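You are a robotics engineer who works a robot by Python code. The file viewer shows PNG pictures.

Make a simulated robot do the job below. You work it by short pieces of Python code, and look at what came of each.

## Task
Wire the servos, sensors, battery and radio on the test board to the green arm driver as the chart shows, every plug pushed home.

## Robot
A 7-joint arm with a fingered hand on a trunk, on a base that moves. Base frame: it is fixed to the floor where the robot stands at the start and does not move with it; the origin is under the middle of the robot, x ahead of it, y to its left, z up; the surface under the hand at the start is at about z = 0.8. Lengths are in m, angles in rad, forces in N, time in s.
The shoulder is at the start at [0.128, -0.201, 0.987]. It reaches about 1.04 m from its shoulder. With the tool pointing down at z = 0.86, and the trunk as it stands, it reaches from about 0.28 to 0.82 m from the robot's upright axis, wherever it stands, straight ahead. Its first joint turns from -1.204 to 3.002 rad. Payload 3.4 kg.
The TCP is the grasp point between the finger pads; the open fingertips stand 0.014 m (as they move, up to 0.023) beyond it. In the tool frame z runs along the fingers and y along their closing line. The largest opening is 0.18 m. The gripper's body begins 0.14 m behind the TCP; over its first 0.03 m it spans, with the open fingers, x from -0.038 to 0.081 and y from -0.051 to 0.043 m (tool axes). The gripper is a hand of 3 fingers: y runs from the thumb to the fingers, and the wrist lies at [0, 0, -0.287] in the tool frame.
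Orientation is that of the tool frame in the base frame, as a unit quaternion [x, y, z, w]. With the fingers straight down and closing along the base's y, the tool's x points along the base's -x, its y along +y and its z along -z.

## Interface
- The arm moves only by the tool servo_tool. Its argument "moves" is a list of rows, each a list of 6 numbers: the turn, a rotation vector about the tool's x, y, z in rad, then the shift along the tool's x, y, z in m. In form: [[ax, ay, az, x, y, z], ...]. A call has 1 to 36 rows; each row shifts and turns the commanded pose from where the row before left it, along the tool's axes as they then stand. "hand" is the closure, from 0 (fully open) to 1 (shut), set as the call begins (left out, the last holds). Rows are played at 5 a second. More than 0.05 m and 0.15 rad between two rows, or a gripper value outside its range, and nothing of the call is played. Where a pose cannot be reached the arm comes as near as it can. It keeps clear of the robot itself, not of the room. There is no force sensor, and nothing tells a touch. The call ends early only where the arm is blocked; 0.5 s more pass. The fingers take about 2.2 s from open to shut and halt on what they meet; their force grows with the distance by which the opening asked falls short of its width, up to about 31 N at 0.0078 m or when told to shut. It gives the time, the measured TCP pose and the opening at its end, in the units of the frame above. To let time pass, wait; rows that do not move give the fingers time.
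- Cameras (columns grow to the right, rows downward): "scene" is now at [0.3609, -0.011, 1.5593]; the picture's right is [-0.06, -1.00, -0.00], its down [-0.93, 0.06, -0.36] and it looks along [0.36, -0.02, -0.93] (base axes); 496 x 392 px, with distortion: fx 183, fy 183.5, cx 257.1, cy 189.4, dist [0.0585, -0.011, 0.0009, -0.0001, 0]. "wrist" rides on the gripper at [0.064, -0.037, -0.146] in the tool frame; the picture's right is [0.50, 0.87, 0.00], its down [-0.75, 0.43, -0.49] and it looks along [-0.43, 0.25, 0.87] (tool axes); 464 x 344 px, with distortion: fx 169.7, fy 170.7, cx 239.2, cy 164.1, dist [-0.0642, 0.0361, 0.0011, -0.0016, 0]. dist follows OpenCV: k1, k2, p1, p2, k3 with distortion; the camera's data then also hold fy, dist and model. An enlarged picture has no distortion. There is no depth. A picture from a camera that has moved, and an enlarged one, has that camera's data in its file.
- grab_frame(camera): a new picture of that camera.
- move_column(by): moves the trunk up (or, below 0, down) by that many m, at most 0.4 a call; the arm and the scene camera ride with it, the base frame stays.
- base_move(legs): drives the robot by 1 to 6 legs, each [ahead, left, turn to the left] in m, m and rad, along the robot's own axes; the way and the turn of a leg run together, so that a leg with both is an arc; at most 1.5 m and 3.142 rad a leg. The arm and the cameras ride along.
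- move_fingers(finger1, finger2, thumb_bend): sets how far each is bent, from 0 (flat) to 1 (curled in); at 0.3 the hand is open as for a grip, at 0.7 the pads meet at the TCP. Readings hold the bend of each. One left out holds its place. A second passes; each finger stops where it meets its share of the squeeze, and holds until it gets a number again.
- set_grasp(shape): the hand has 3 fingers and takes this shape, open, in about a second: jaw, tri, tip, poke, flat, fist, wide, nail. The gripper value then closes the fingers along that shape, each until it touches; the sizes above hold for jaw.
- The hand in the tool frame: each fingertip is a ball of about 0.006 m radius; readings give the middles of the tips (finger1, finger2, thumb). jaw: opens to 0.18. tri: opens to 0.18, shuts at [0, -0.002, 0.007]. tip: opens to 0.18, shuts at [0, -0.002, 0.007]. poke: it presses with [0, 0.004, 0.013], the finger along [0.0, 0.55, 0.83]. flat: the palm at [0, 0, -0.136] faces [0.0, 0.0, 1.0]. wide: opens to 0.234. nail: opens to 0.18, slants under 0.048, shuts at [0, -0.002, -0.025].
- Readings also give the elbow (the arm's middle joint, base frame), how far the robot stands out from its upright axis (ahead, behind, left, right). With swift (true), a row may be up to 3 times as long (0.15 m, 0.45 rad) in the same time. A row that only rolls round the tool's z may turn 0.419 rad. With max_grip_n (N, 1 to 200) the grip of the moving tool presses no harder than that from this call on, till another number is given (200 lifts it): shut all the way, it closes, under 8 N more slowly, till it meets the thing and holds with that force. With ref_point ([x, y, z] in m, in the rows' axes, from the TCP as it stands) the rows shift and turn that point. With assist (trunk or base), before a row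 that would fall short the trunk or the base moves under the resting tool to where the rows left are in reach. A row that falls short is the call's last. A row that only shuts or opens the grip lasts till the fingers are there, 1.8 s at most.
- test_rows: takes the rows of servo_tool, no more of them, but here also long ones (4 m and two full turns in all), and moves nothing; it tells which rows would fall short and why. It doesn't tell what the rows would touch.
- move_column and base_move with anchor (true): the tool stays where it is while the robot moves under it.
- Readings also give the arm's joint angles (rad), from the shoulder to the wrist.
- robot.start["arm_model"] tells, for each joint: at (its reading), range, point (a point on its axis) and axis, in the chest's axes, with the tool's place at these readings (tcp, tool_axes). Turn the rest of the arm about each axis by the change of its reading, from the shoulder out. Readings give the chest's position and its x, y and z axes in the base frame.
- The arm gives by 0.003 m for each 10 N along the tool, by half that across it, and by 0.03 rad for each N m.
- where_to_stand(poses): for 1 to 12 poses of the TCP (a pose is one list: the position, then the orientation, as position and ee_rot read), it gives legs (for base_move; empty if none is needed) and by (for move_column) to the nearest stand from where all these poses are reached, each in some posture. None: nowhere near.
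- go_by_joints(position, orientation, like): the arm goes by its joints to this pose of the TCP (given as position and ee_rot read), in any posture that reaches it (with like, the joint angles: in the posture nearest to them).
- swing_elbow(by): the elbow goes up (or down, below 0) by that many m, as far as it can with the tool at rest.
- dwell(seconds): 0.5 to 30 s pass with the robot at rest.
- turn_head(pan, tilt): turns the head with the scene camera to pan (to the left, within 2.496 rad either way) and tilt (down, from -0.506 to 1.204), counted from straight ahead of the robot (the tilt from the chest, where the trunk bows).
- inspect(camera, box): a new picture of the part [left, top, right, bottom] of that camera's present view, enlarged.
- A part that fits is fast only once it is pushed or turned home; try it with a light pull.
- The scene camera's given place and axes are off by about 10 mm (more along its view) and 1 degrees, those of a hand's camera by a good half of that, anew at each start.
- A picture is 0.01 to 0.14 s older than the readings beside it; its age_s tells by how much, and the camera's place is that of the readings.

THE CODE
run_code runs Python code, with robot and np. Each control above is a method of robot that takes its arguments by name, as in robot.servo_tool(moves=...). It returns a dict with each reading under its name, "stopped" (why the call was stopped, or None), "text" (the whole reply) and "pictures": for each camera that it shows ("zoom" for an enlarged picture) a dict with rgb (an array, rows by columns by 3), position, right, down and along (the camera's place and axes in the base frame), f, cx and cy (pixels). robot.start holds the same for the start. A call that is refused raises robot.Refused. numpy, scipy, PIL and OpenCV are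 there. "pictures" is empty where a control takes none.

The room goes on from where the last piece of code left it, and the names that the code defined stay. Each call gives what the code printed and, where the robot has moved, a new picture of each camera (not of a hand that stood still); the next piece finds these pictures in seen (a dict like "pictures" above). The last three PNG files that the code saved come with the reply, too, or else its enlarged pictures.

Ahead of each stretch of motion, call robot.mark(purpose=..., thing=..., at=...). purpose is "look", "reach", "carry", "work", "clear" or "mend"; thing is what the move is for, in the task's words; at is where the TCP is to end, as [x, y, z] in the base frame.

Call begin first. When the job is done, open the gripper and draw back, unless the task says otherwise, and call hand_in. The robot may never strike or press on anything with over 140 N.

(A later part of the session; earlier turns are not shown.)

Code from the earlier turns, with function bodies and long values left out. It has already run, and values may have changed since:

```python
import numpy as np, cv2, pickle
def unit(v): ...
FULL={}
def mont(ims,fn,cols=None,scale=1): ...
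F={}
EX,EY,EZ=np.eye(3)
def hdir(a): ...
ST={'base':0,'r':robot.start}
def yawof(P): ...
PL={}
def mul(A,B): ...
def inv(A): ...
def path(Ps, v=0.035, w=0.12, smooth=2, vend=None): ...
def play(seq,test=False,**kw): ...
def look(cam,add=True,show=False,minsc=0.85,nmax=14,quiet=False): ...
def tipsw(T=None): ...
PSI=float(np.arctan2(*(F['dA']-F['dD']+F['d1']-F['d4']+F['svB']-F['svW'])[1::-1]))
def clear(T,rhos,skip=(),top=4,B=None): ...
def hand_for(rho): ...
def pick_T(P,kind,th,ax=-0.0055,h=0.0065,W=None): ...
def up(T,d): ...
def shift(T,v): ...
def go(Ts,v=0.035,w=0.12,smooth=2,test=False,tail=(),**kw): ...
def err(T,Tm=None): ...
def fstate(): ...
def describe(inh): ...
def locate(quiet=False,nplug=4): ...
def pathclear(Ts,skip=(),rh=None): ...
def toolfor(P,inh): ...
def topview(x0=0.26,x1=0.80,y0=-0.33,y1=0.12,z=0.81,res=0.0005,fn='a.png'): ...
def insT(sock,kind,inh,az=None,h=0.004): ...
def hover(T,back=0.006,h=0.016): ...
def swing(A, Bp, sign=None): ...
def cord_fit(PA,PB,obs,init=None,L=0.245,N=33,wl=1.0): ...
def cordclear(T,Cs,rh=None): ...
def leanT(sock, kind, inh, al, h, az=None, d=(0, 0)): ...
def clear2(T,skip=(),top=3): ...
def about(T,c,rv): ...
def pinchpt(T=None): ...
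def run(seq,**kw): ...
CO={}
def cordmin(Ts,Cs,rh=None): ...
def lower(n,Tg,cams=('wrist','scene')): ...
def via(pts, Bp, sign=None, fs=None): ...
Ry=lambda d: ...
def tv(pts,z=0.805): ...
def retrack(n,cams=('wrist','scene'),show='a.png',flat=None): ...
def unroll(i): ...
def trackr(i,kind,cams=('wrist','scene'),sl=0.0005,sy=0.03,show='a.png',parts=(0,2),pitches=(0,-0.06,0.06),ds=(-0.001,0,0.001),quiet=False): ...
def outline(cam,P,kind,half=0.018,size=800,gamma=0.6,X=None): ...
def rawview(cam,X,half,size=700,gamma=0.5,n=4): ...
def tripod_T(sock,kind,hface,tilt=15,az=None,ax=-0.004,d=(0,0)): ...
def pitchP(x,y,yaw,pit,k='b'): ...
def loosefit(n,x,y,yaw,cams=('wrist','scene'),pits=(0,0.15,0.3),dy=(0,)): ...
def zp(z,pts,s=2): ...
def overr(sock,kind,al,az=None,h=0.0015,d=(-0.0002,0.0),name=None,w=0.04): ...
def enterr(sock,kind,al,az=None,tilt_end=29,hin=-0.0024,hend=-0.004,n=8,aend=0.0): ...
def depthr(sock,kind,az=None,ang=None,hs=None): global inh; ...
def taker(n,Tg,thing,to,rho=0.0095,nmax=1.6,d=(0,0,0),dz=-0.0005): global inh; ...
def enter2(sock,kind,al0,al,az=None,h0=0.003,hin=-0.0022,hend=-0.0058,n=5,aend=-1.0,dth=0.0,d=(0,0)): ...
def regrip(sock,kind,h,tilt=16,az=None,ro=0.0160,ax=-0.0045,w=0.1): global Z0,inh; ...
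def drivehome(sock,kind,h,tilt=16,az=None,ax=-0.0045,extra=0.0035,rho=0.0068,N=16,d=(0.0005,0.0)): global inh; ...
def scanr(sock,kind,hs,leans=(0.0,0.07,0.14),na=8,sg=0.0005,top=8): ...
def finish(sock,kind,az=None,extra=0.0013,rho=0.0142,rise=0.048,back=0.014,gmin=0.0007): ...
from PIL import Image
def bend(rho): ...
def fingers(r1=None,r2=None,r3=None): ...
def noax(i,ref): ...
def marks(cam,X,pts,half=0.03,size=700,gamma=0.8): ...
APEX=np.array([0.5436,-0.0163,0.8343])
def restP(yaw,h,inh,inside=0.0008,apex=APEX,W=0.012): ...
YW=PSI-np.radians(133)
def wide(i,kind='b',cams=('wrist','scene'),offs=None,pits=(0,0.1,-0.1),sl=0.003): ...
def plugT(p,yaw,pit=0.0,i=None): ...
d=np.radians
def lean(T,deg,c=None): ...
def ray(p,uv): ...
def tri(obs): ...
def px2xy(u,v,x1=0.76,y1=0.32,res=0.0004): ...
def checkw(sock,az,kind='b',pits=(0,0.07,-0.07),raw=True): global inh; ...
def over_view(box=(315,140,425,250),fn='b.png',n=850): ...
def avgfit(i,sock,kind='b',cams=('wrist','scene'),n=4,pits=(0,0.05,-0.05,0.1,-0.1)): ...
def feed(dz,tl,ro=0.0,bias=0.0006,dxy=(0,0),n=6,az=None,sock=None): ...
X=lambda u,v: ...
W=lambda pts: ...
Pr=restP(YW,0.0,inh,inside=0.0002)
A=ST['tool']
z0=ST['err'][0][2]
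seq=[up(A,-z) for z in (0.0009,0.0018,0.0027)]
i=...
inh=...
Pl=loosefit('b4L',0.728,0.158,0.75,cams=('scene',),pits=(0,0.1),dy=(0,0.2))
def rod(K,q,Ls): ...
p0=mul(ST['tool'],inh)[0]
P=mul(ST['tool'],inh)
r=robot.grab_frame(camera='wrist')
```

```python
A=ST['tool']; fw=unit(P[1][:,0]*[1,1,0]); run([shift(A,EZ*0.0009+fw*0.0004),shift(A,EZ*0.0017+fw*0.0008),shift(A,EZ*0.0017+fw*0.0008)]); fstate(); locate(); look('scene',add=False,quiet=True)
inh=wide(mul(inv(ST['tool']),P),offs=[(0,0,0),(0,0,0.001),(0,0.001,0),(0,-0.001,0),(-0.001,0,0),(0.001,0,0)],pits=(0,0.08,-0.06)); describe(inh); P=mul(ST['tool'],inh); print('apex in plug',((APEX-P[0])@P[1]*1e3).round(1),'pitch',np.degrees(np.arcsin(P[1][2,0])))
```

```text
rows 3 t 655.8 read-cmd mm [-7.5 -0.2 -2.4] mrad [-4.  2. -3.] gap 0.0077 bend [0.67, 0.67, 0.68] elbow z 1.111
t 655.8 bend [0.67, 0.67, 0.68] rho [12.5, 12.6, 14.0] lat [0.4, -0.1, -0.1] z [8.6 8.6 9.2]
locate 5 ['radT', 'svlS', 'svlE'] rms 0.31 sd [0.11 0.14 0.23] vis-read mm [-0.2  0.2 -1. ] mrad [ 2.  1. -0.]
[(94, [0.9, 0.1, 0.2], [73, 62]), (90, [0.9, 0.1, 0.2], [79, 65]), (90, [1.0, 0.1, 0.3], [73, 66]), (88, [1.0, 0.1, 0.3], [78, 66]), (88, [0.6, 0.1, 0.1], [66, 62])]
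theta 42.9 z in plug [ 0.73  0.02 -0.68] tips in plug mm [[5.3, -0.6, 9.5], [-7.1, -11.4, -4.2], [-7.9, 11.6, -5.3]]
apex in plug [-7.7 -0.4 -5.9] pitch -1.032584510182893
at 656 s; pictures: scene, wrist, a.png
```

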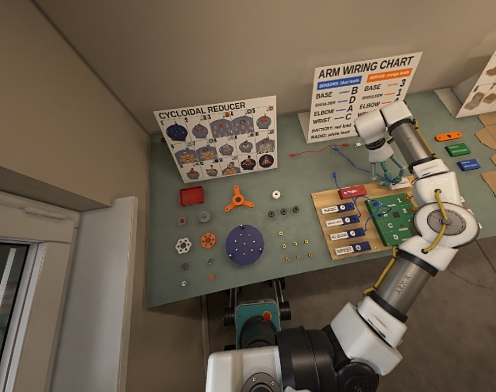

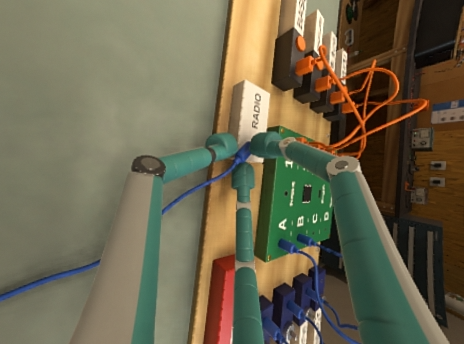

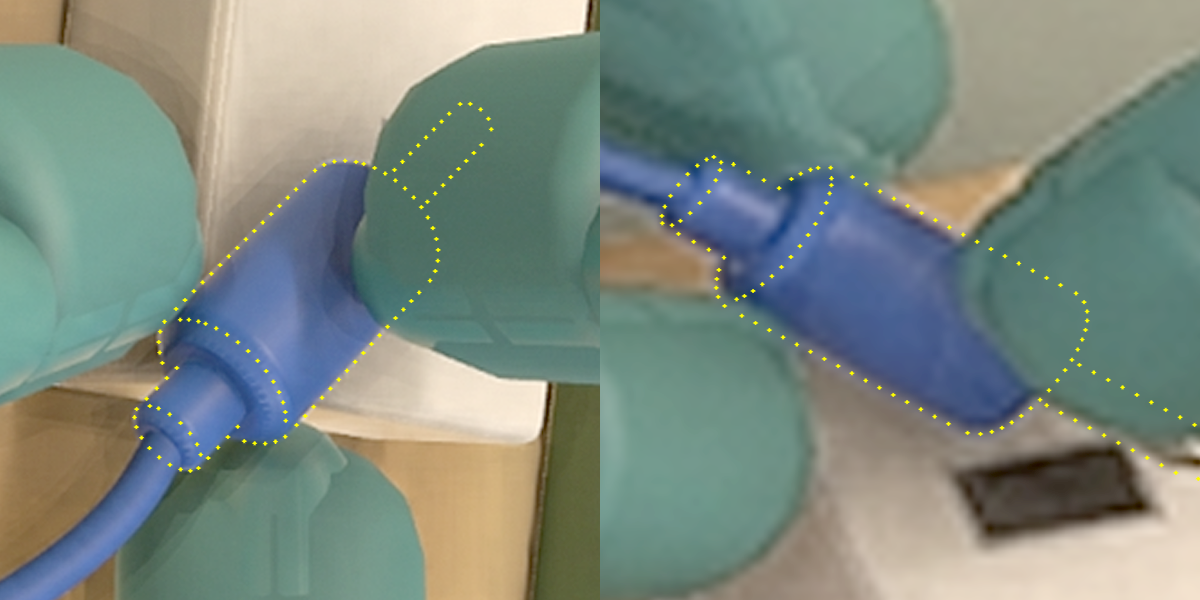

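```python
A=ST['tool']; run([shift(A,EZ*0.0009-fw*0.0003),shift(A,EZ*0.0017-fw*0.0006),shift(A,EZ*0.0017-fw*0.0006)]); fstate(); locate(); look('scene',add=False,quiet=True)
inh=wide(mul(inv(ST['tool']),P),offs=[(0,0,0),(0,0,0.001),(0,0.001,0),(0,-0.001,0),(-0.001,0,0),(0.001,0,0)],pits=(0,0.08,-0.06)); describe(inh); P=mul(ST['tool'],inh); print('apex in plug',((APEX-P[0])@P[1]*1e3).round(1),'pitch',np.degrees(np.arcsin(P[1][2,0])))
```

```text
rows 3 t 656.8 read-cmd mm [-8.9 -0.2 -4. ] mrad [-4.  2. -3.] gap 0.0071 bend [0.67, 0.67, 0.68] elbow z 1.1122
t 656.8 bend [0.67, 0.67, 0.68] rho [13.5, 12.6, 12.6] lat [-0.0, -0.1, -0.0] z [7.7 8.6 8.5]
locate 5 ['radT', 'svlS', 'svlE'] rms 0.45 sd [0.11 0.14 0.23] vis-read mm [0.7 0.4 0.9] mrad [ 3.  1. -0.]
[(90, [-0.5, -0.8, 1.7], [72, 68]), (89, [-0.5, -0.8, 1.7], [75, 65]), (89, [-0.4, -0.8, 1.7], [77, 67]), (88, [-0.4, -0.9, 1.6], [75, 68]), (86, [-0.3, -0.8, 1.7], [77, 66])]
theta 39.7 z in plug [ 0.77  0.03 -0.64] tips in plug mm [[4.6, 0.3, 11.4], [-6.8, -11.2, -4.3], [-7.9, 10.6, -4.3]]
apex in plug [-6.8  0.4 -8. ] pitch -4.259249775172081
at 657 s; pictures: scene, wrist, a.png
```

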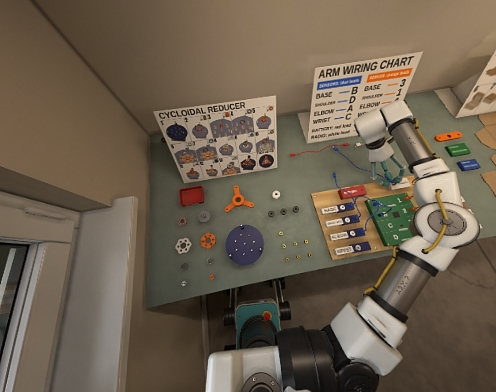

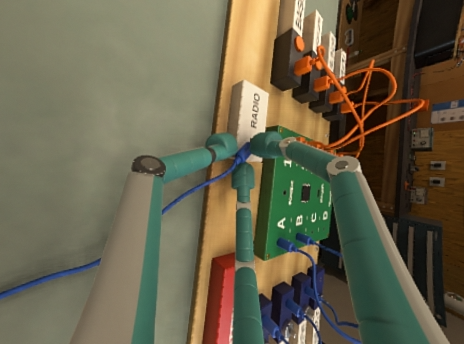

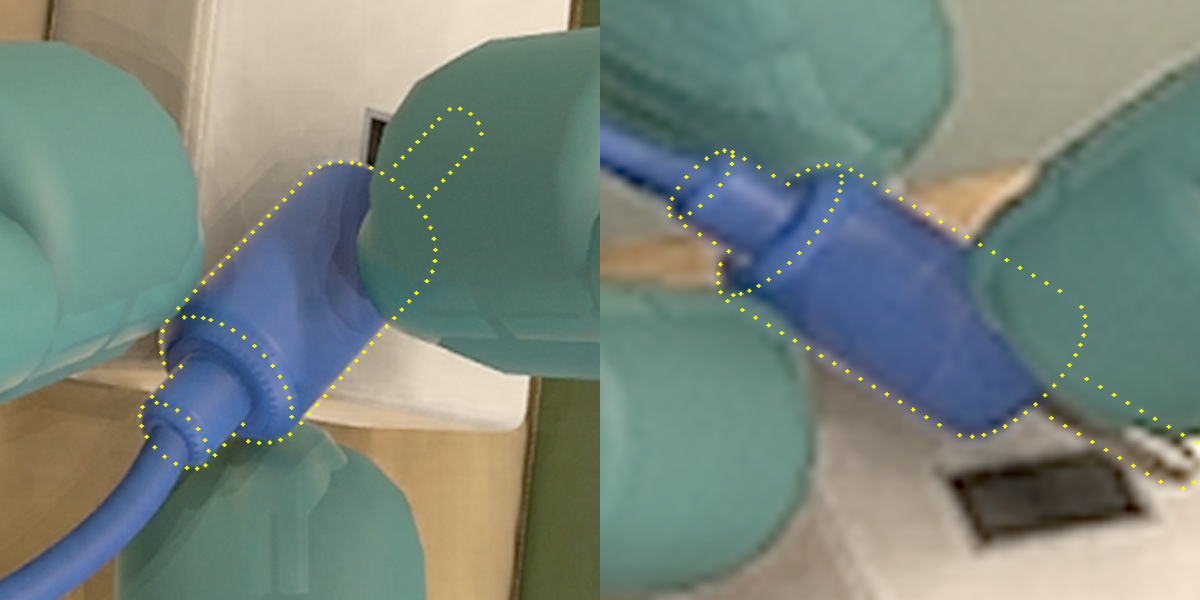

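```python
robot.mark(purpose='carry',thing='blue WRIST lead to jack C',at=[float(x) for x in insT('dC','b',inh)[0]])
go([shift(up(ST['tool'],0.022),np.array([0.004,-0.008,0]))],v=0.008,w=0.06); fstate(); locate(); look('scene',add=False,quiet=True)
inh=wide(inh,offs=[(0,0,0),(0,0,0.001),(0,0.001,0),(0,-0.001,0),(-0.001,0,0),(0.001,0,0),(0.002,0,-0.001)],pits=(0,0.08,-0.06,0.16)); describe(inh)
```

```text
rows 5 t 658.6 read-cmd mm [-7.7  1.2 -2.6] mrad [-4.  2. -3.] gap 0.0068 bend [0.67, 0.67, 0.68] elbow z 1.1213
t 658.6 bend [0.67, 0.67, 0.68] rho [11.3, 12.6, 12.6] lat [-0.1, -0.1, -0.0] z [8.1 8.6 8.5]
locate 6 ['radT', 'batT', 'svlB', 'svlS', 'svlE'] rms 0.5 sd [0.09 0.15 0.14] vis-read mm [ 0.  -1.  -0.6] mrad [ 2.  1. -1.]
[(97, [0.0, -0.0, -0.9], [67, 67]), (96, [0.0, 0.0, -1.0], [69, 64]), (96, [0.1, -0.0, -1.0], [67, 65]), (96, [0.0, 0.0, -1.0], [67, 67]), (95, [-0.0, 0.0, -1.0], [64, 69])]
theta 36.4 z in plug [ 0.8   0.04 -0.59] tips in plug mm [[2.8, 0.2, 10.6], [-6.5, -11.2, -3.7], [-7.8, 10.6, -3.8]]
at 659 s; pictures: scene, wrist, a.png
```

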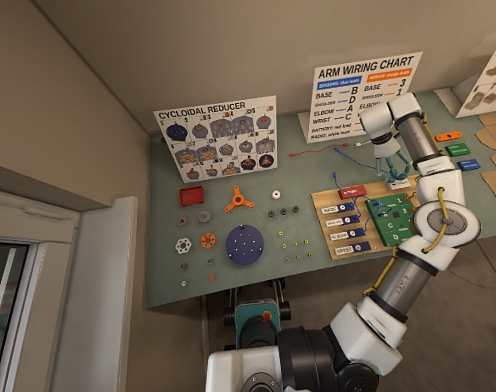

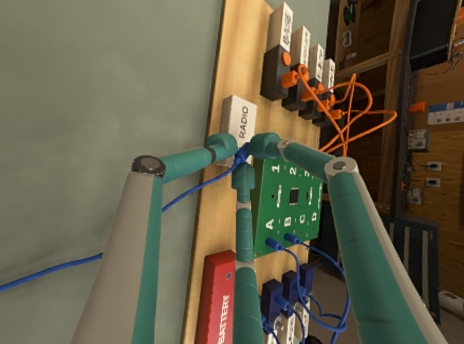

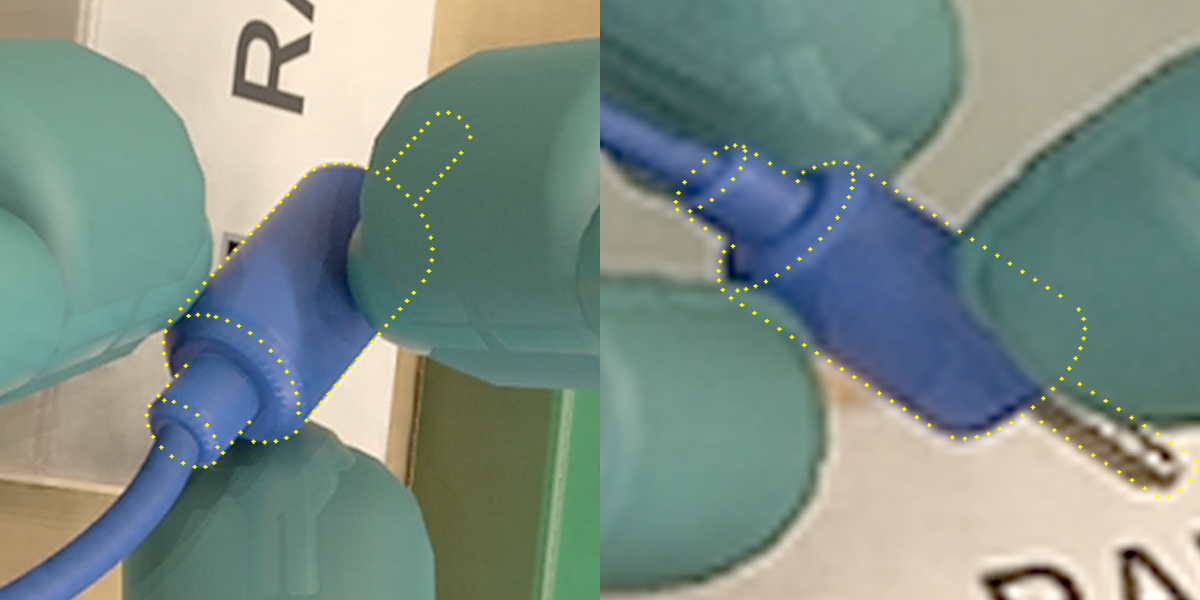

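```python
Cs=list(CO.values()); print(ST['r']['clock'],ST['r']['joint angles'])
for az in (0,-15,-30,15):
    T=leanT('dC','b',inh,0,0.002,PSI+d(az)); E_=about(up(T,-0.016),F['dC']+EZ*0.016,np.cross(EZ,hdir(PSI+d(az)))*d(14)); print(az,cordclear(T,Cs)[:2],cordclear(E_,Cs)[:2],clear2(E_))
AZ=PSI-d(15); Bp=leanT('dC','b',inh,0,0.006,AZ)
pts=[[0.555,-0.07,0.925],[0.525,-0.085,1.0],[0.45,-0.035,0.995],[0.385,0.012,0.945],[0.36,0.048,0.89]]
for ln in (0,10,16):
    Ts=via(pts,Bp,fs=[0.12,0.35,0.65,0.9,1.0]); Ts=[lean(T,ln*k) for T,k in zip(Ts,(0.7,1,1,0.6,0.1,0))]
    print(ln,[T[1][:,2].round(2).tolist() for T in Ts]); print(pathclear(Ts),cordmin(Ts,Cs),go(Ts,test=True)[:160])
```

```text
658.6 [-0.693, 2.41, 0.796, 0.862, -1.721, 1.95, -0.052]
0 (np.float64(34.9), 'th.0') (np.float64(32.8), 'th.47') [(3.4, 'driver', 'f1.0'), (9.1, 'driver', 'f2.0'), (10.2, 'driver', 'th.0')]
-15 (np.float64(30.7), 'f2.47') (np.float64(28.6), 'f2.47') [(3.4, 'driver', 'f1.0'), (9.1, 'driver', 'f2.0'), (10.2, 'driver', 'th.0')]
-30 (np.float64(25.3), 'f2.47') (np.float64(19.4), 'f2.30') [(3.4, 'driver', 'f1.0'), (9.1, 'driver', 'f2.0'), (10.2, 'driver', 'th.0')]
15 (np.float64(31.1), 'th.47') (np.float64(27.7), 'th.47') [(3.4, 'driver', 'f1.0'), (9.1, 'driver', 'f2.0'), (10.2, 'driver', 'th.0')]
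swing, roll [67. 78.]
0 [[-0.3, -0.56, -0.77], [-0.07, -0.49, -0.87], [0.25, -0.35, -0.9], [0.49, -0.19, -0.85], [0.58, -0.13, -0.8], [0.58, -0.13, -0.8]]
(((19.2, 'driver', 'f1.47'), 46), 47) (27.0, 'f2.47', 34) every row is in reach
swing, roll [67. 78.]
10 [[-0.21, -0.56, -0.8], [0.09, -0.49, -0.87], [0.4, -0.35, -0.85], [0.58, -0.19, -0.79], [0.59, -0.13, -0.79], [0.58, -0.13, -0.8]]
(((19.2, 'driver', 'f1.47'), 46), 47) (27.4, 'f2.47', 35) every row is in reach
swing, roll [67. 78.]
16 [[-0.15, -0.56, -0.81], [0.18, -0.49, -0.85], [0.49, -0.35, -0.8], [0.63, -0.19, -0.75], [0.6, -0.13, -0.79], [0.58, -0.13, -0.8]]
(((19.2, 'driver', 'f1.47'), 46), 47) (27.7, 'f2.47', 35) every row is in reach
at 659 s; pictures: scene, wrist
```

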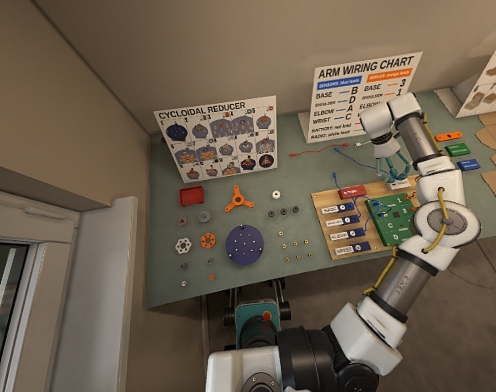

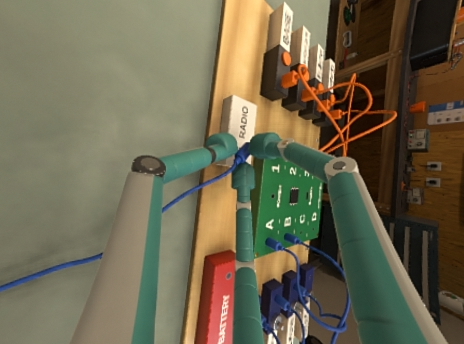

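```python
pts=[[0.555,-0.07,0.925],[0.525,-0.085,1.0],[0.45,-0.035,0.995],[0.375,0.012,0.965],[0.332,0.042,0.935],[0.35,0.058,0.885]]
Ts=via(pts,Bp,fs=[0.12,0.35,0.65,0.9,1.0,1.0]); Ts=[lean(T,10*k) for T,k in zip(Ts,(0.7,1,1,0.7,0.4,0.1,0))]
pc,cm,t_=pathclear(Ts),cordmin(Ts,Cs),go(Ts,test=True); print(pc,cm,t_)
if t_.startswith('every') and cm[0]>8:
    go(Ts,v=0.025,w=0.12); fstate(); e=checkw('dC',AZ); over_view()
```

```text
swing, roll [67. 78.]
(((19.2, 'driver', 'f1.47'), 50), 51) (30.8, 'f2.47', 42) every row is in reach
rows 23 t 663.7 read-cmd mm [-8.6  0.8 -3. ] mrad [-9.  6. -7.] gap 0.0075 bend [0.68, 0.68, 0.69] elbow z 0.8665
t 663.7 bend [0.68, 0.68, 0.69] rho [10.6, 10.4, 10.7] lat [-0.0, 0.2, -0.0] z [7.5 6.4 8.7]
locate 6 ['snlS', 'batT'] rms 0.4 sd [0.07 0.11 0.18] vis-read mm [ 0.3  1.  -1.3] mrad [ 2. -0.  1.]
[(0, [0.0, 0.0, 0.0], [0, 0]), (0, [0.0, 0.0, 0.0], [0, 0]), (0, [0.0, 0.0, 0.0], [0, 0]), (0, [0.0, 0.0, -1.0], [0, 0]), (0, [-0.1, 0.0, -1.0], [0, 0])]
theta 36.4 z in plug [ 0.8   0.04 -0.59] tips in plug mm [[2.0, 0.2, 10.4], [-8.0, -9.2, -1.8], [-7.0, 9.0, -3.1]]
dC tip off mm [-0.65  1.34] tip h 4.83 face h 18.03 tilt/yaw deg [-0.6  0.3 -0.4]
[(18.1, 'driver', 'f1.47'), (29.3, 'driver', 'th.0'), (30.0, 'driver', 'f2.0')]
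at 664 s; pictures: scene, wrist, a.png, b.png
```

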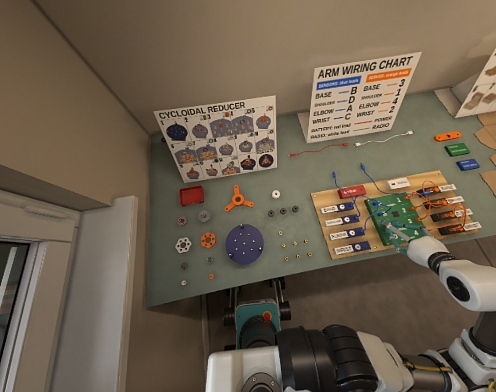

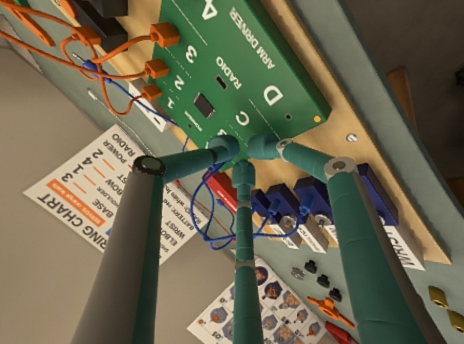

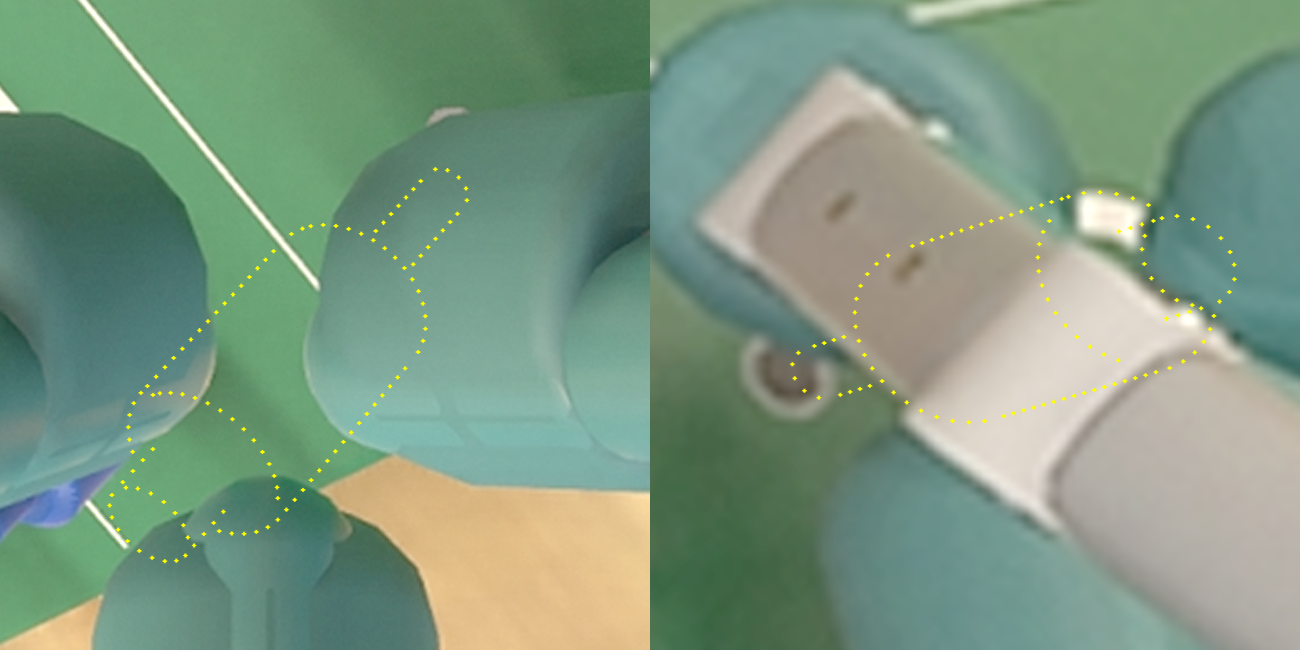

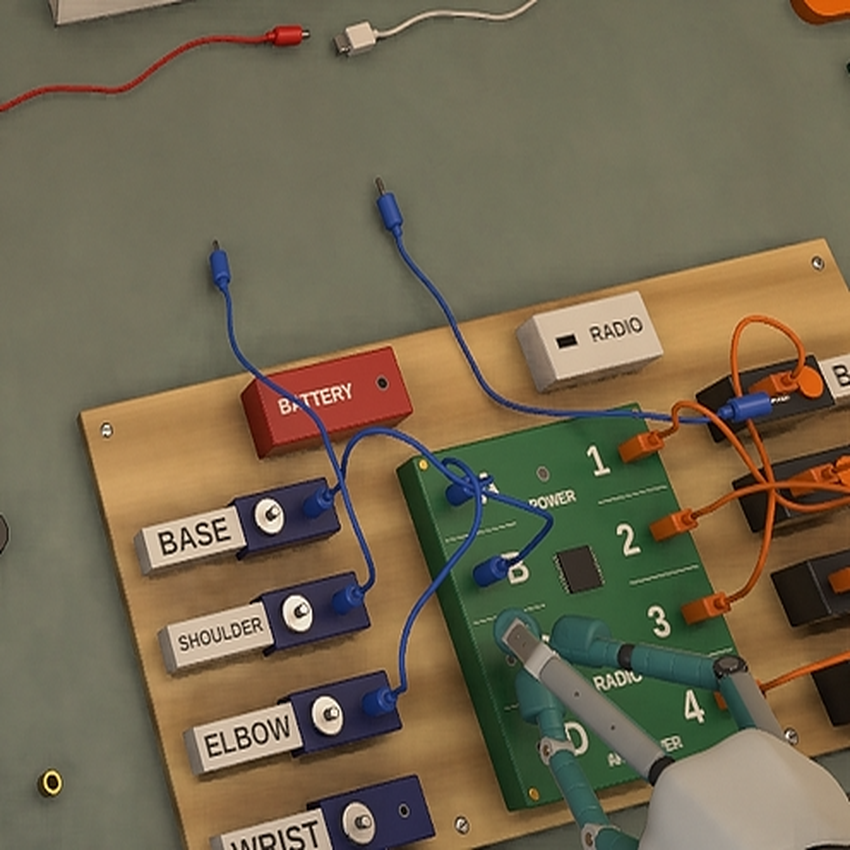

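```python
over_view((385,165,445,225),'a.png',950)
r2=robot.inspect(camera='wrist',box=[50,10,200,160]); Image.fromarray(r2['pictures']['zoom']['rgb']).resize((950,950),Image.LANCZOS).save('b.png')
im=topview(0.30,0.72,-0.24,0.24,z=0.808,res=0.0005,fn='c.png')
```

```text
at 664 s; pictures: a.png, b.png, c.png
```

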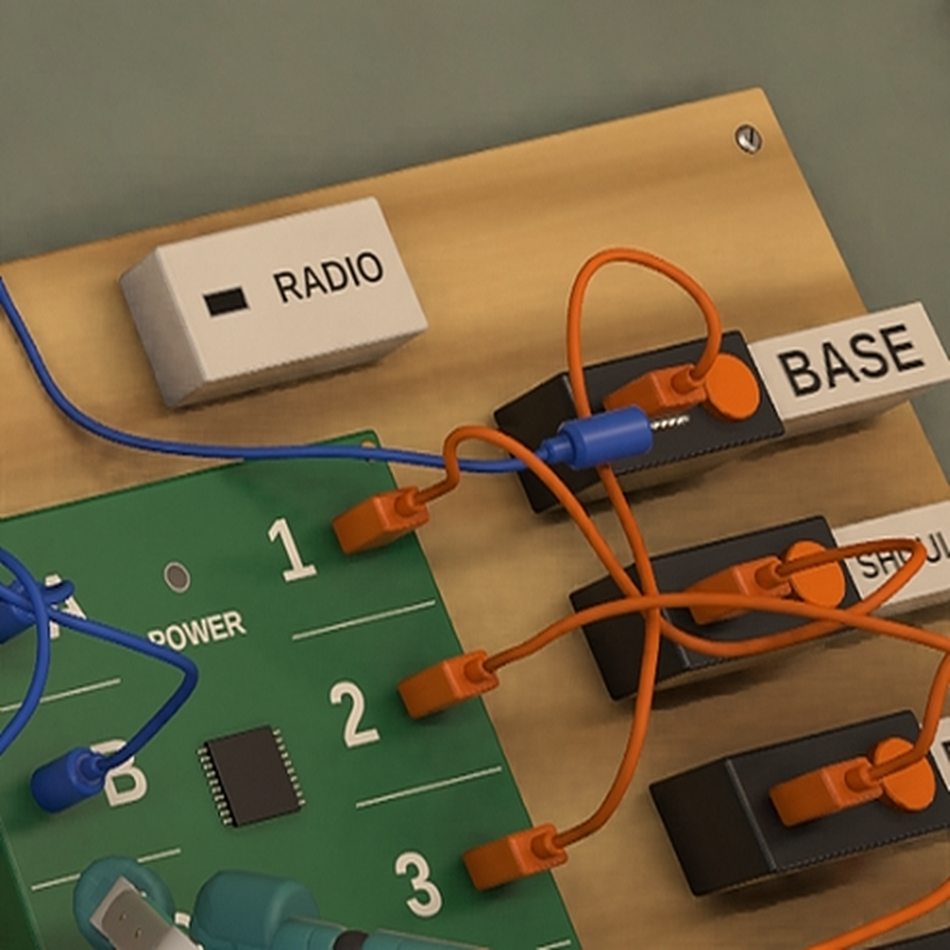

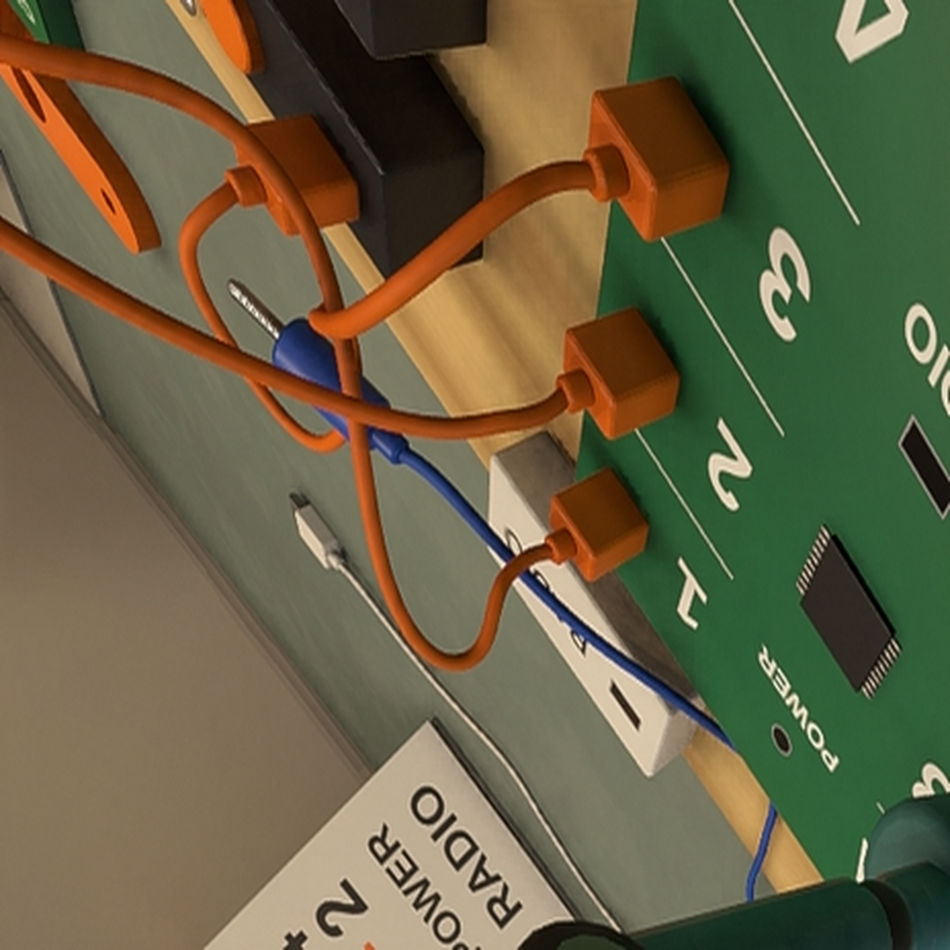

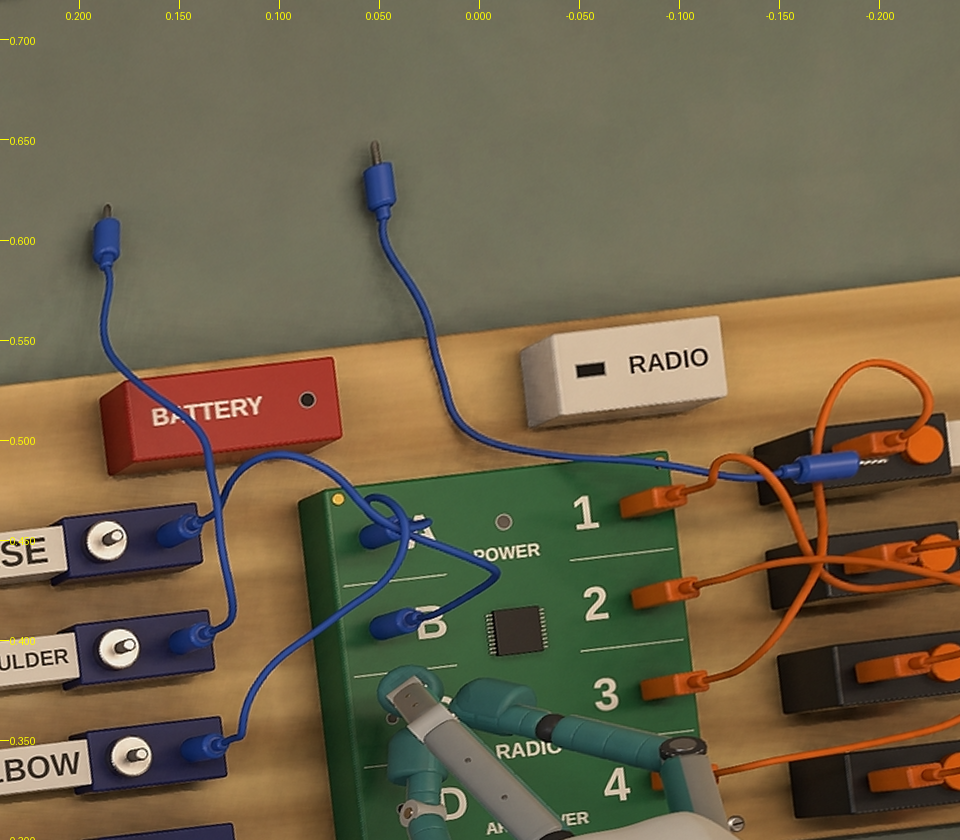

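```python
P=loosefit('b4L',0.627,0.050,0.10,cams=('scene',),pits=(0,0.1,0.3))
Z=lambda u,v:(385+u/950*60,165+v/950*60); Wr=lambda u,v:(50+u/950*150,10+v/950*150)
tipR=tri([(FULL['scene'],Z(690,420)),(FULL['wrist'],Wr(232,283))]); rearR=tri([(FULL['scene'],Z(538,453)),(FULL['wrist'],Wr(403,458))]); print(tipR,rearR,np.linalg.norm(tipR-rearR))
a=unit(tipR-rearR); l=unit(np.cross(EZ,a)); PR=(rearR+a*0.016,np.stack([a,l,np.cross(a,l)],1))
X2=lambda u,v:(0.72-v*0.0005,0.24-u*0.0005)
CO['b4']=cord_fit(PR,P,[tv([X2(*p) for p in [(745,479),(680,465),(600,459),(520,450),(475,433),(448,400),(435,350),(420,300),(388,255)]],0.808),(FULL['wrist'],[Wr(*p) for p in [(450,495),(520,575),(600,650),(700,720),(775,815),(750,890)]])],init=[[0.475,-0.03,0.85],[0.51,0.015,0.815],[0.58,0.035,0.808]]); print(CO['b4'][::4].round(3).tolist())
```

```text
b4L [0.6274 0.0487 0.806 ] yaw 0.124 pitch -0.2 [176] [134, 134, 128]
[ 0.4708 -0.122   0.8734] [ 0.4652 -0.0836  0.8731] 0.03875390107471615
[[0.465, -0.084, 0.873], [0.468, -0.052, 0.869], [0.477, -0.023, 0.857], [0.488, -0.001, 0.836], [0.509, 0.013, 0.817], [0.54, 0.014, 0.81], [0.568, 0.007, 0.821], [0.587, 0.03, 0.816], [0.612, 0.047, 0.806]]
at 664 s; pictures: a.png
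```

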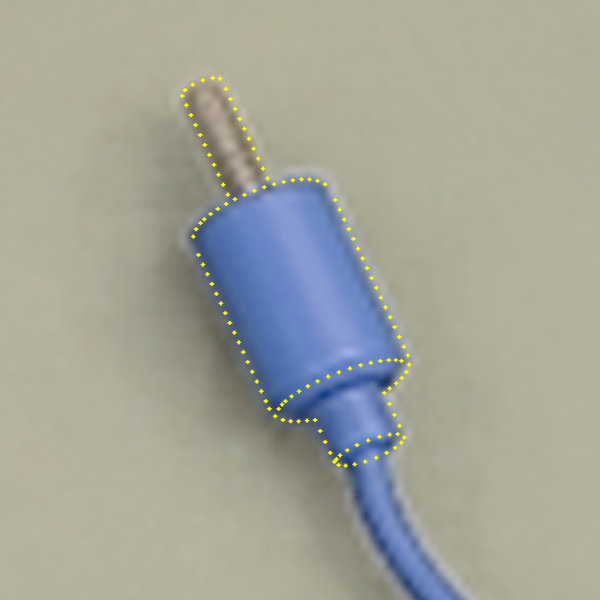

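```python
PL['b4L']=pitchP(P[0][0],P[0][1],yawof(P),0.0); TH=d(60); Tg=pick_T(PL['b4L'],'b',TH,ax=-0.0036,h=0.0060); H=hover(Tg); A=ST['tool']; f,an,ro=swing(A,H,sign=-1); print(np.degrees([an,ro]),ST['r']['joint angles']); Cs=list(CO.values())
for l in (0,8):
    Ts=[(np.array([0.352,0.045,0.92]),f(0.03)),(np.array([0.39,0.015,0.975]),Ry(l)@f(0.2)),(np.array([0.50,0.02,0.975]),Ry(l)@f(0.6)),(np.array([0.595,0.04,0.90]),f(0.93)),(H[0]+[-0.004,0.0,0.022],f(1.0)),H]
    print(pathclear(Ts,rh=[0.0165]*3),cordmin(Ts,Cs,[0.0165]*3),go(Ts+[Tg],test=True)[:200],clear(Tg,[0.0165]*3,top=3))
```

```text
[  12.8495 -191.5781] [-0.339, 1.059, 1.491, 2.231, -1.731, 1.768, 1.26]
(((6.6, 'b4L', 'f2.0'), 52), 53) (13.7, 'f2.50', 39) every row is in reach [(-0.6, 'table', 'f2.0'), (2.5, 'b4L', 'th.0'), (25.4, 'battery', 'th.30')]
(((6.6, 'b4L', 'f2.0'), 52), 53) (13.7, 'f2.50', 39) every row is in reach [(-0.6, 'table', 'f2.0'), (2.5, 'b4L', 'th.0'), (25.4, 'battery', 'th.30')]
at 664 s; pictures: scene, wrist
```

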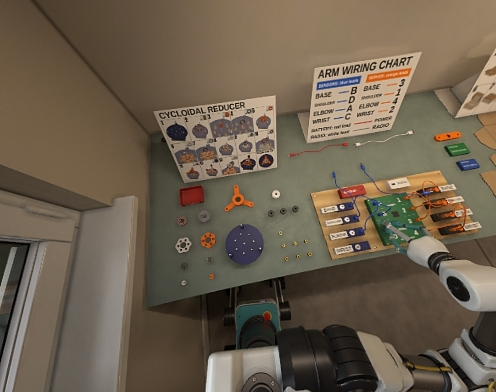

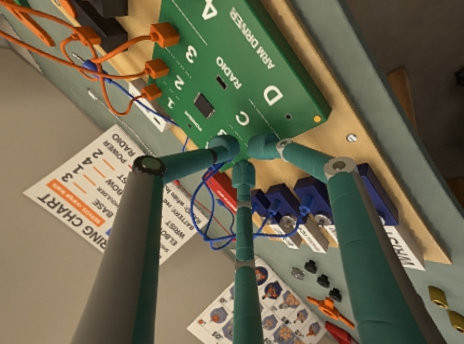

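```python
robot.mark(purpose='mend',thing='free plug of the dropped blue WRIST lead',at=[float(x) for x in Tg[0]])
seq=path([ST['tool']]+Ts,0.04,0.14); print(len(seq)); k=19
run(seq[:k],hand=hand_for(0.0165),max_grip_n=6); el=ST['r']['elbow']; print(el)
if not(el[2]<0.95 and el[0]>0.05):
    run(seq[k:]); locate(); look('scene',add=False,quiet=True); err(H); fstate(); P0=PL['b4L']; retrack('b4L'); print(ST['r']['joint angles'])
```

```text
27
rows 19 t 668.1 read-cmd mm [-7.8  0.1 -1.4] mrad [-4.  6. -7.] gap 0.0227 bend [0.65, 0.65, 0.65] elbow z 1.0023
[0.0635, -0.0069, 1.0023]
rows 8 t 670.2 read-cmd mm [-8.   1.3 -3. ] mrad [-1.  4. -5.] gap 0.0227 bend [0.65, 0.65, 0.65] elbow z 1.0325
locate 2 ['radT', 'ch3', 'ch4', 'ch5', 'b4L'] rms 0.62 sd [0.12 0.11 0.12] vis-read mm [ 0.8  0.  -1. ] mrad [ 0.  1. -0.]
tool-aim mm [ 1.12 -0.52  0.33] mrad [-10.  10. -10.]
t 670.2 bend [0.65, 0.65, 0.65] rho [16.7, 17.9, 16.7] lat [0.3, -0.8, 0.2] z [6.1 7.  7.2]
b4L moved [-0.1  0.2  0. ] yaw 0.132 pitch 0.6 roll 0.0 [102, 79] 155
tips in plug mm [[11.6, -1.4, 28.4], [-10.2, -16.6, 15.8], [-9.4, 13.8, 15.4]]
[-0.585, 1.747, 1.094, 1.419, -1.449, 1.201, -2.208]
at 670 s; pictures: scene, wrist, a.png
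```

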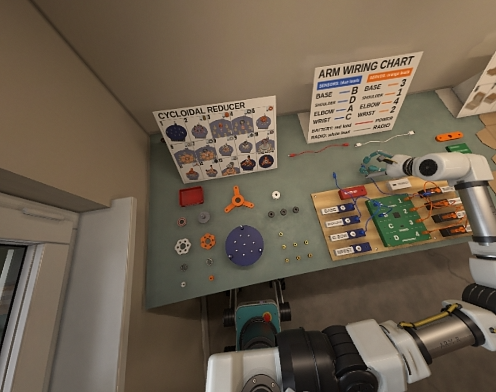

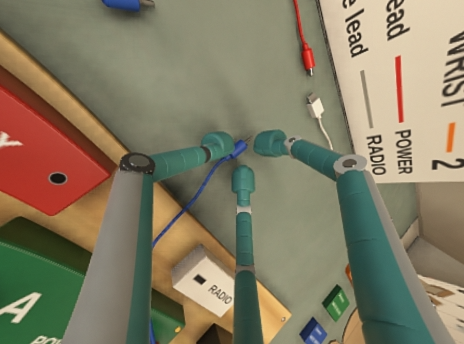

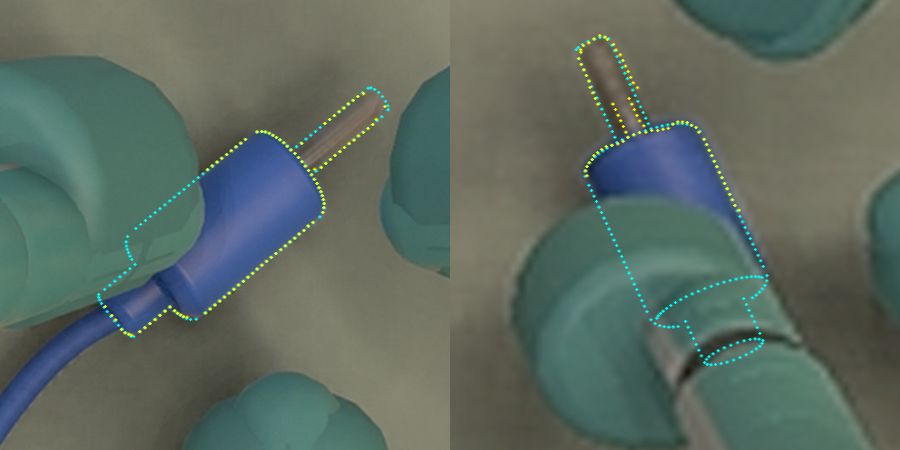

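```python
P=PL['b4L']; P=pitchP(P[0][0],P[0][1],yawof(P),0.0); PL['b4L']=P; Tg=pick_T(P,'b',TH,ax=-0.0032,h=0.0060); z0=ST['err'][0][2]; q=lower('b4L',Tg); print('give',(ST['err'][0][2]-z0)*1e3); print(((tipsw()-P[0])@P[1]*1e3).round(1))
```

```text
rows 5 t 671.8 read-cmd mm [-6.8 -0.9 -1.7] mrad [-9.  3. -4.] gap 0.0216 bend [0.65, 0.65, 0.65] elbow z 1.0302
locate 2 ['radT', 'ch3', 'ch4', 'ch5', 'b4L'] rms 0.5 sd [0.11 0.1  0.1 ] vis-read mm [-0.1  1.8 -0.2] mrad [-0.  0. -2.]
tool-aim mm [ 0.32 -0.46  2.16] mrad [-8. -2. -1.]
t 671.8 bend [0.65, 0.65, 0.65] rho [16.7, 17.9, 15.9] lat [0.3, -0.8, -1.1] z [6.1 7.  7.6]
b4L moved [ 0.3 -0.3 -0.6] yaw 0.127 pitch 0.1 roll 0.0 [111, 96] 174
tips in plug mm [[16.6, -0.4, 15.2], [-4.5, -16.1, 2.1], [-4.9, 12.9, 1.0]]
tips over table [20.6  7.5  6.4]
give 1.3323296229972303
[[ 16.8  -0.8  14.6]
 [ -4.4 -16.4   1.5]
 [ -4.6  12.6   0.4]]
at 672 s; pictures: scene, wrist, a.png
```

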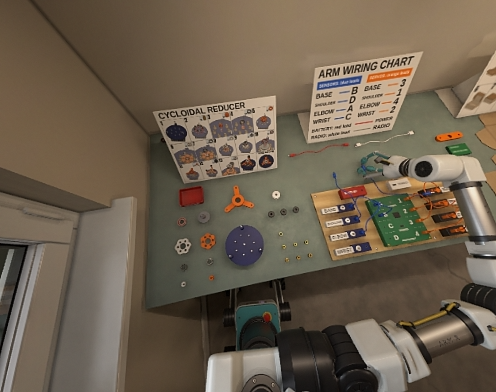

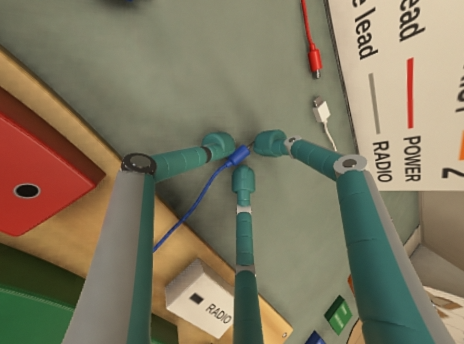

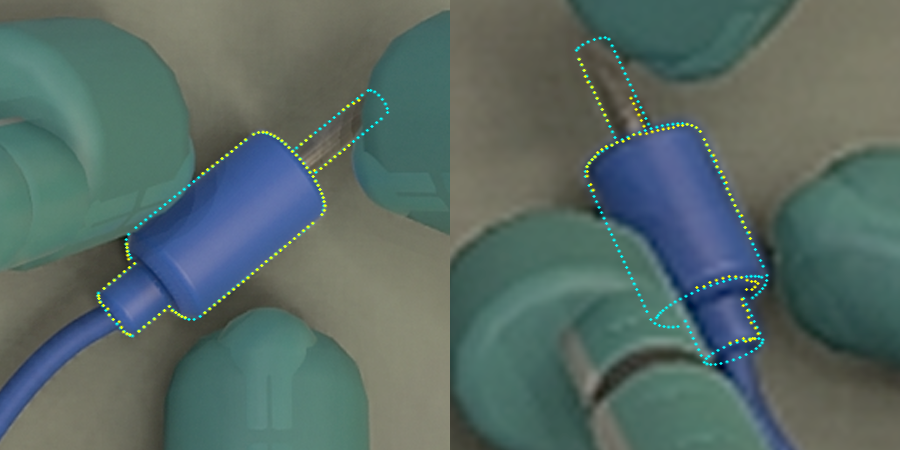

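```python
P=PL.pop('b4L'); P=pitchP(P[0][0],P[0][1],yawof(P),0.0); play([shift(ST['cmd'],-EZ*0.0005-P[1][:,0]*0.0017+P[1][:,1]*0.0010)],max_grip_n=6)
fingers(None,0.0098,0.0098); locate(); look('scene',add=False,quiet=True); i0=unroll(mul(inv(ST['tool']),P)); i0=trackr(i0,'b',sl=0.002,sy=0.03); describe(i0); inh=i0
tp=tipsw(); pd=np.linalg.norm(tp[1]-tp[2])*1e3; print('pinch',pd)
if 18.5<pd<23.5:
    robot.mark(purpose='mend',thing='blue WRIST lead: seat its plug deeper in the fingers on the radio corner',at=[0.545,-0.012,0.85])
    go([shift(up(ST['tool'],0.03),np.array([0.0,-0.004,0]))],v=0.010,w=0.06); fstate(); locate(); look('scene',add=False,quiet=True)
    i1=trackr(i0,'b',sl=0.002,sy=0.03); describe(i1)
```

```text
rows 1 t 672.5 read-cmd mm [-7.2 -0.3 -0.7] mrad [-6. -1. -8.] gap 0.0207 bend [0.65, 0.65, 0.66] elbow z 1.0299
read-cmd [-7.1 -1.  -1. ] None
t 674.0 bend [0.65, 0.68, 0.67] rho [16.7, 11.6, 12.3] lat [0.3, -0.8, 0.2] z [6.1 7.8 6.6]
locate 2 ['radT', 'ch3', 'ch4', 'ch5'] rms 0.54 sd [0.11 0.1  0.11] vis-read mm [ 0.4  1.4 -1.4] mrad [-1. -0. -1.]
fits [(89, [0.3, 1.6, 1.6]), (89, [0.3, 1.5, 1.4]), (89, [0.3, 1.5, 1.4]), (89, [0.3, 1.6, 1.5]), (89, [0.3, 1.6, 1.7])] [62, 37]
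theta 64.9 z in plug [ 0.42 -0.02 -0.91] tips in plug mm [[15.6, -1.1, 12.8], [-3.9, -10.1, 2.0], [-4.1, 11.1, 2.7]]
pinch 21.234876971623812
rows 5 t 675.4 read-cmd mm [-6.5 -1.2 -2.5] mrad [-7.  5. -6.] gap 0.0105 bend [0.65, 0.68, 0.68] elbow z 1.0358
t 675.4 bend [0.65, 0.68, 0.68] rho [16.7, 11.9, 11.3] lat [0.3, 1.6, -1.0] z [6.1 8.4 7.8]
locate 2 ['radT', 'ch3', 'ch4', 'ch5'] rms 0.53 sd [0.13 0.14 0.13] vis-read mm [-0.1  1.6 -1.6] mrad [ 0. -1. -1.]
fits [(95, [-0.2, -0.4, -0.2]), (95, [-0.1, -0.4, -0.1]), (95, [-0.2, -0.3, 0.0]), (95, [-0.2, -0.3, 0.0]), (94, [-0.2, -0.3, -0.0])] [67, 37]
theta 65.9 z in plug [ 0.41 -0.01 -0.91] tips in plug mm [[16.0, -1.0, 12.9], [-5.2, -9.5, 1.0], [-4.1, 9.3, 1.9]]
at 675 s; pictures: scene, wrist, a.png
```

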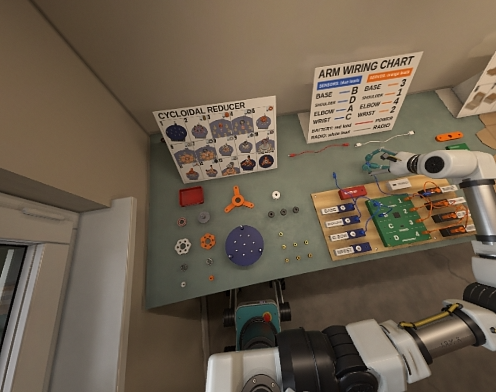

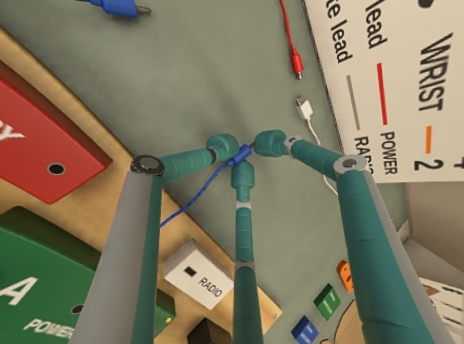

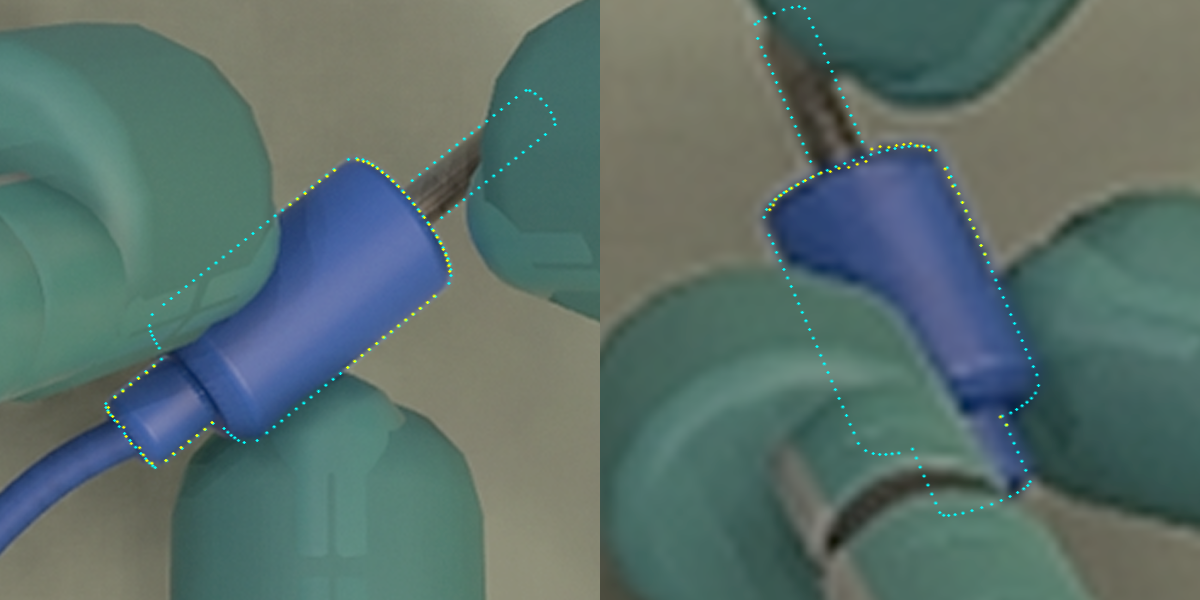

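```python
inh=unroll((i1[0],i1[1])); Pq=mul(ST['tool'],inh); inh=unroll(mul(inv(ST['tool']),about(Pq,pinchpt(),Pq[1][:,1]*d(2.5)))); describe(inh)
Tr=toolfor(restP(YW,0.0035,inh,inside=0.0),inh)
Ts=[plugT([0.622,0.02,0.875],d(-35)),plugT([0.59,-0.005,0.885],d(-90)),(Tr[0]+[0.008,0.004,0.022],Tr[1]),up(Tr,0.007),Tr]
Cs=[CO[k] for k in CO if k!='b4']; pc,cm,t_=pathclear(Ts),cordmin(Ts,Cs),go(Ts,test=True); print(pc,cm,t_)
if t_.startswith('every') and cm[0]>8:
    go(Ts,v=0.026,w=0.13); fstate(); locate(); look('scene',add=False,quiet=True); err(Tr)
    i3=trackr(inh,'b',sl=0.001,sy=0.05,pitches=(0,-0.06,0.06)); describe(i3)
    P=mul(ST['tool'],i3); print('apex in plug',((APEX-P[0])@P[1]*1e3).round(1),'pitch',np.degrees(np.arcsin(P[1][2,0])),'yaw',np.degrees(yawof(P)-PSI))
    mont([outline('wrist',P,'b',0.022,600),outline('scene',P,'b',0.022,600)],'a.png'); over_view((340,135,440,235))
```

```text
theta 63.4 z in plug [ 0.45 -0.01 -0.89] tips in plug mm [[15.5, -1.0, 13.8], [-5.2, -9.5, 1.0], [-4.1, 9.3, 1.9]]
(((8.2, 'radio', 'th.0'), 33), 34) (51.3, 'f1.50', 22) every row is in reach
rows 21 t 680.2 read-cmd mm [-9.4  0.3 -3.4] mrad [-4.  5. -1.] gap 0.0105 bend [0.65, 0.68, 0.68] elbow z 1.1173
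t 680.2 bend [0.65, 0.68, 0.68] rho [16.7, 10.8, 11.3] lat [0.3, 0.9, -1.0] z [6.1 7.9 7.8]
locate 5 ['radT', 'batT', 'svlW', 'snlE'] rms 0.8 sd [0.09 0.14 0.14] vis-read mm [ 0.4  0.7 -0.5] mrad [ 2. -0.  0.]
tool-aim mm [-2.39  0.64  0.19] mrad [-10.   3.   5.]
fits [(110, [-0.3, 0.4, -0.2]), (109, [-0.4, 0.5, -0.5]), (109, [-0.3, 0.4, -0.2]), (108, [-0.3, 0.4, -0.2]), (107, [-0.4, 0.5, -0.0])] [72, 65]
theta 62.3 z in plug [ 0.47 -0.   -0.89] tips in plug mm [[15.3, -0.6, 13.9], [-4.1, -9.1, 1.7], [-4.4, 9.1, 1.6]]
apex in plug [ -5.6   2.  -10. ] pitch -0.5525808640849279 yaw -134.2691388929555
at 680 s; pictures: scene, wrist, a.png, b.png
```

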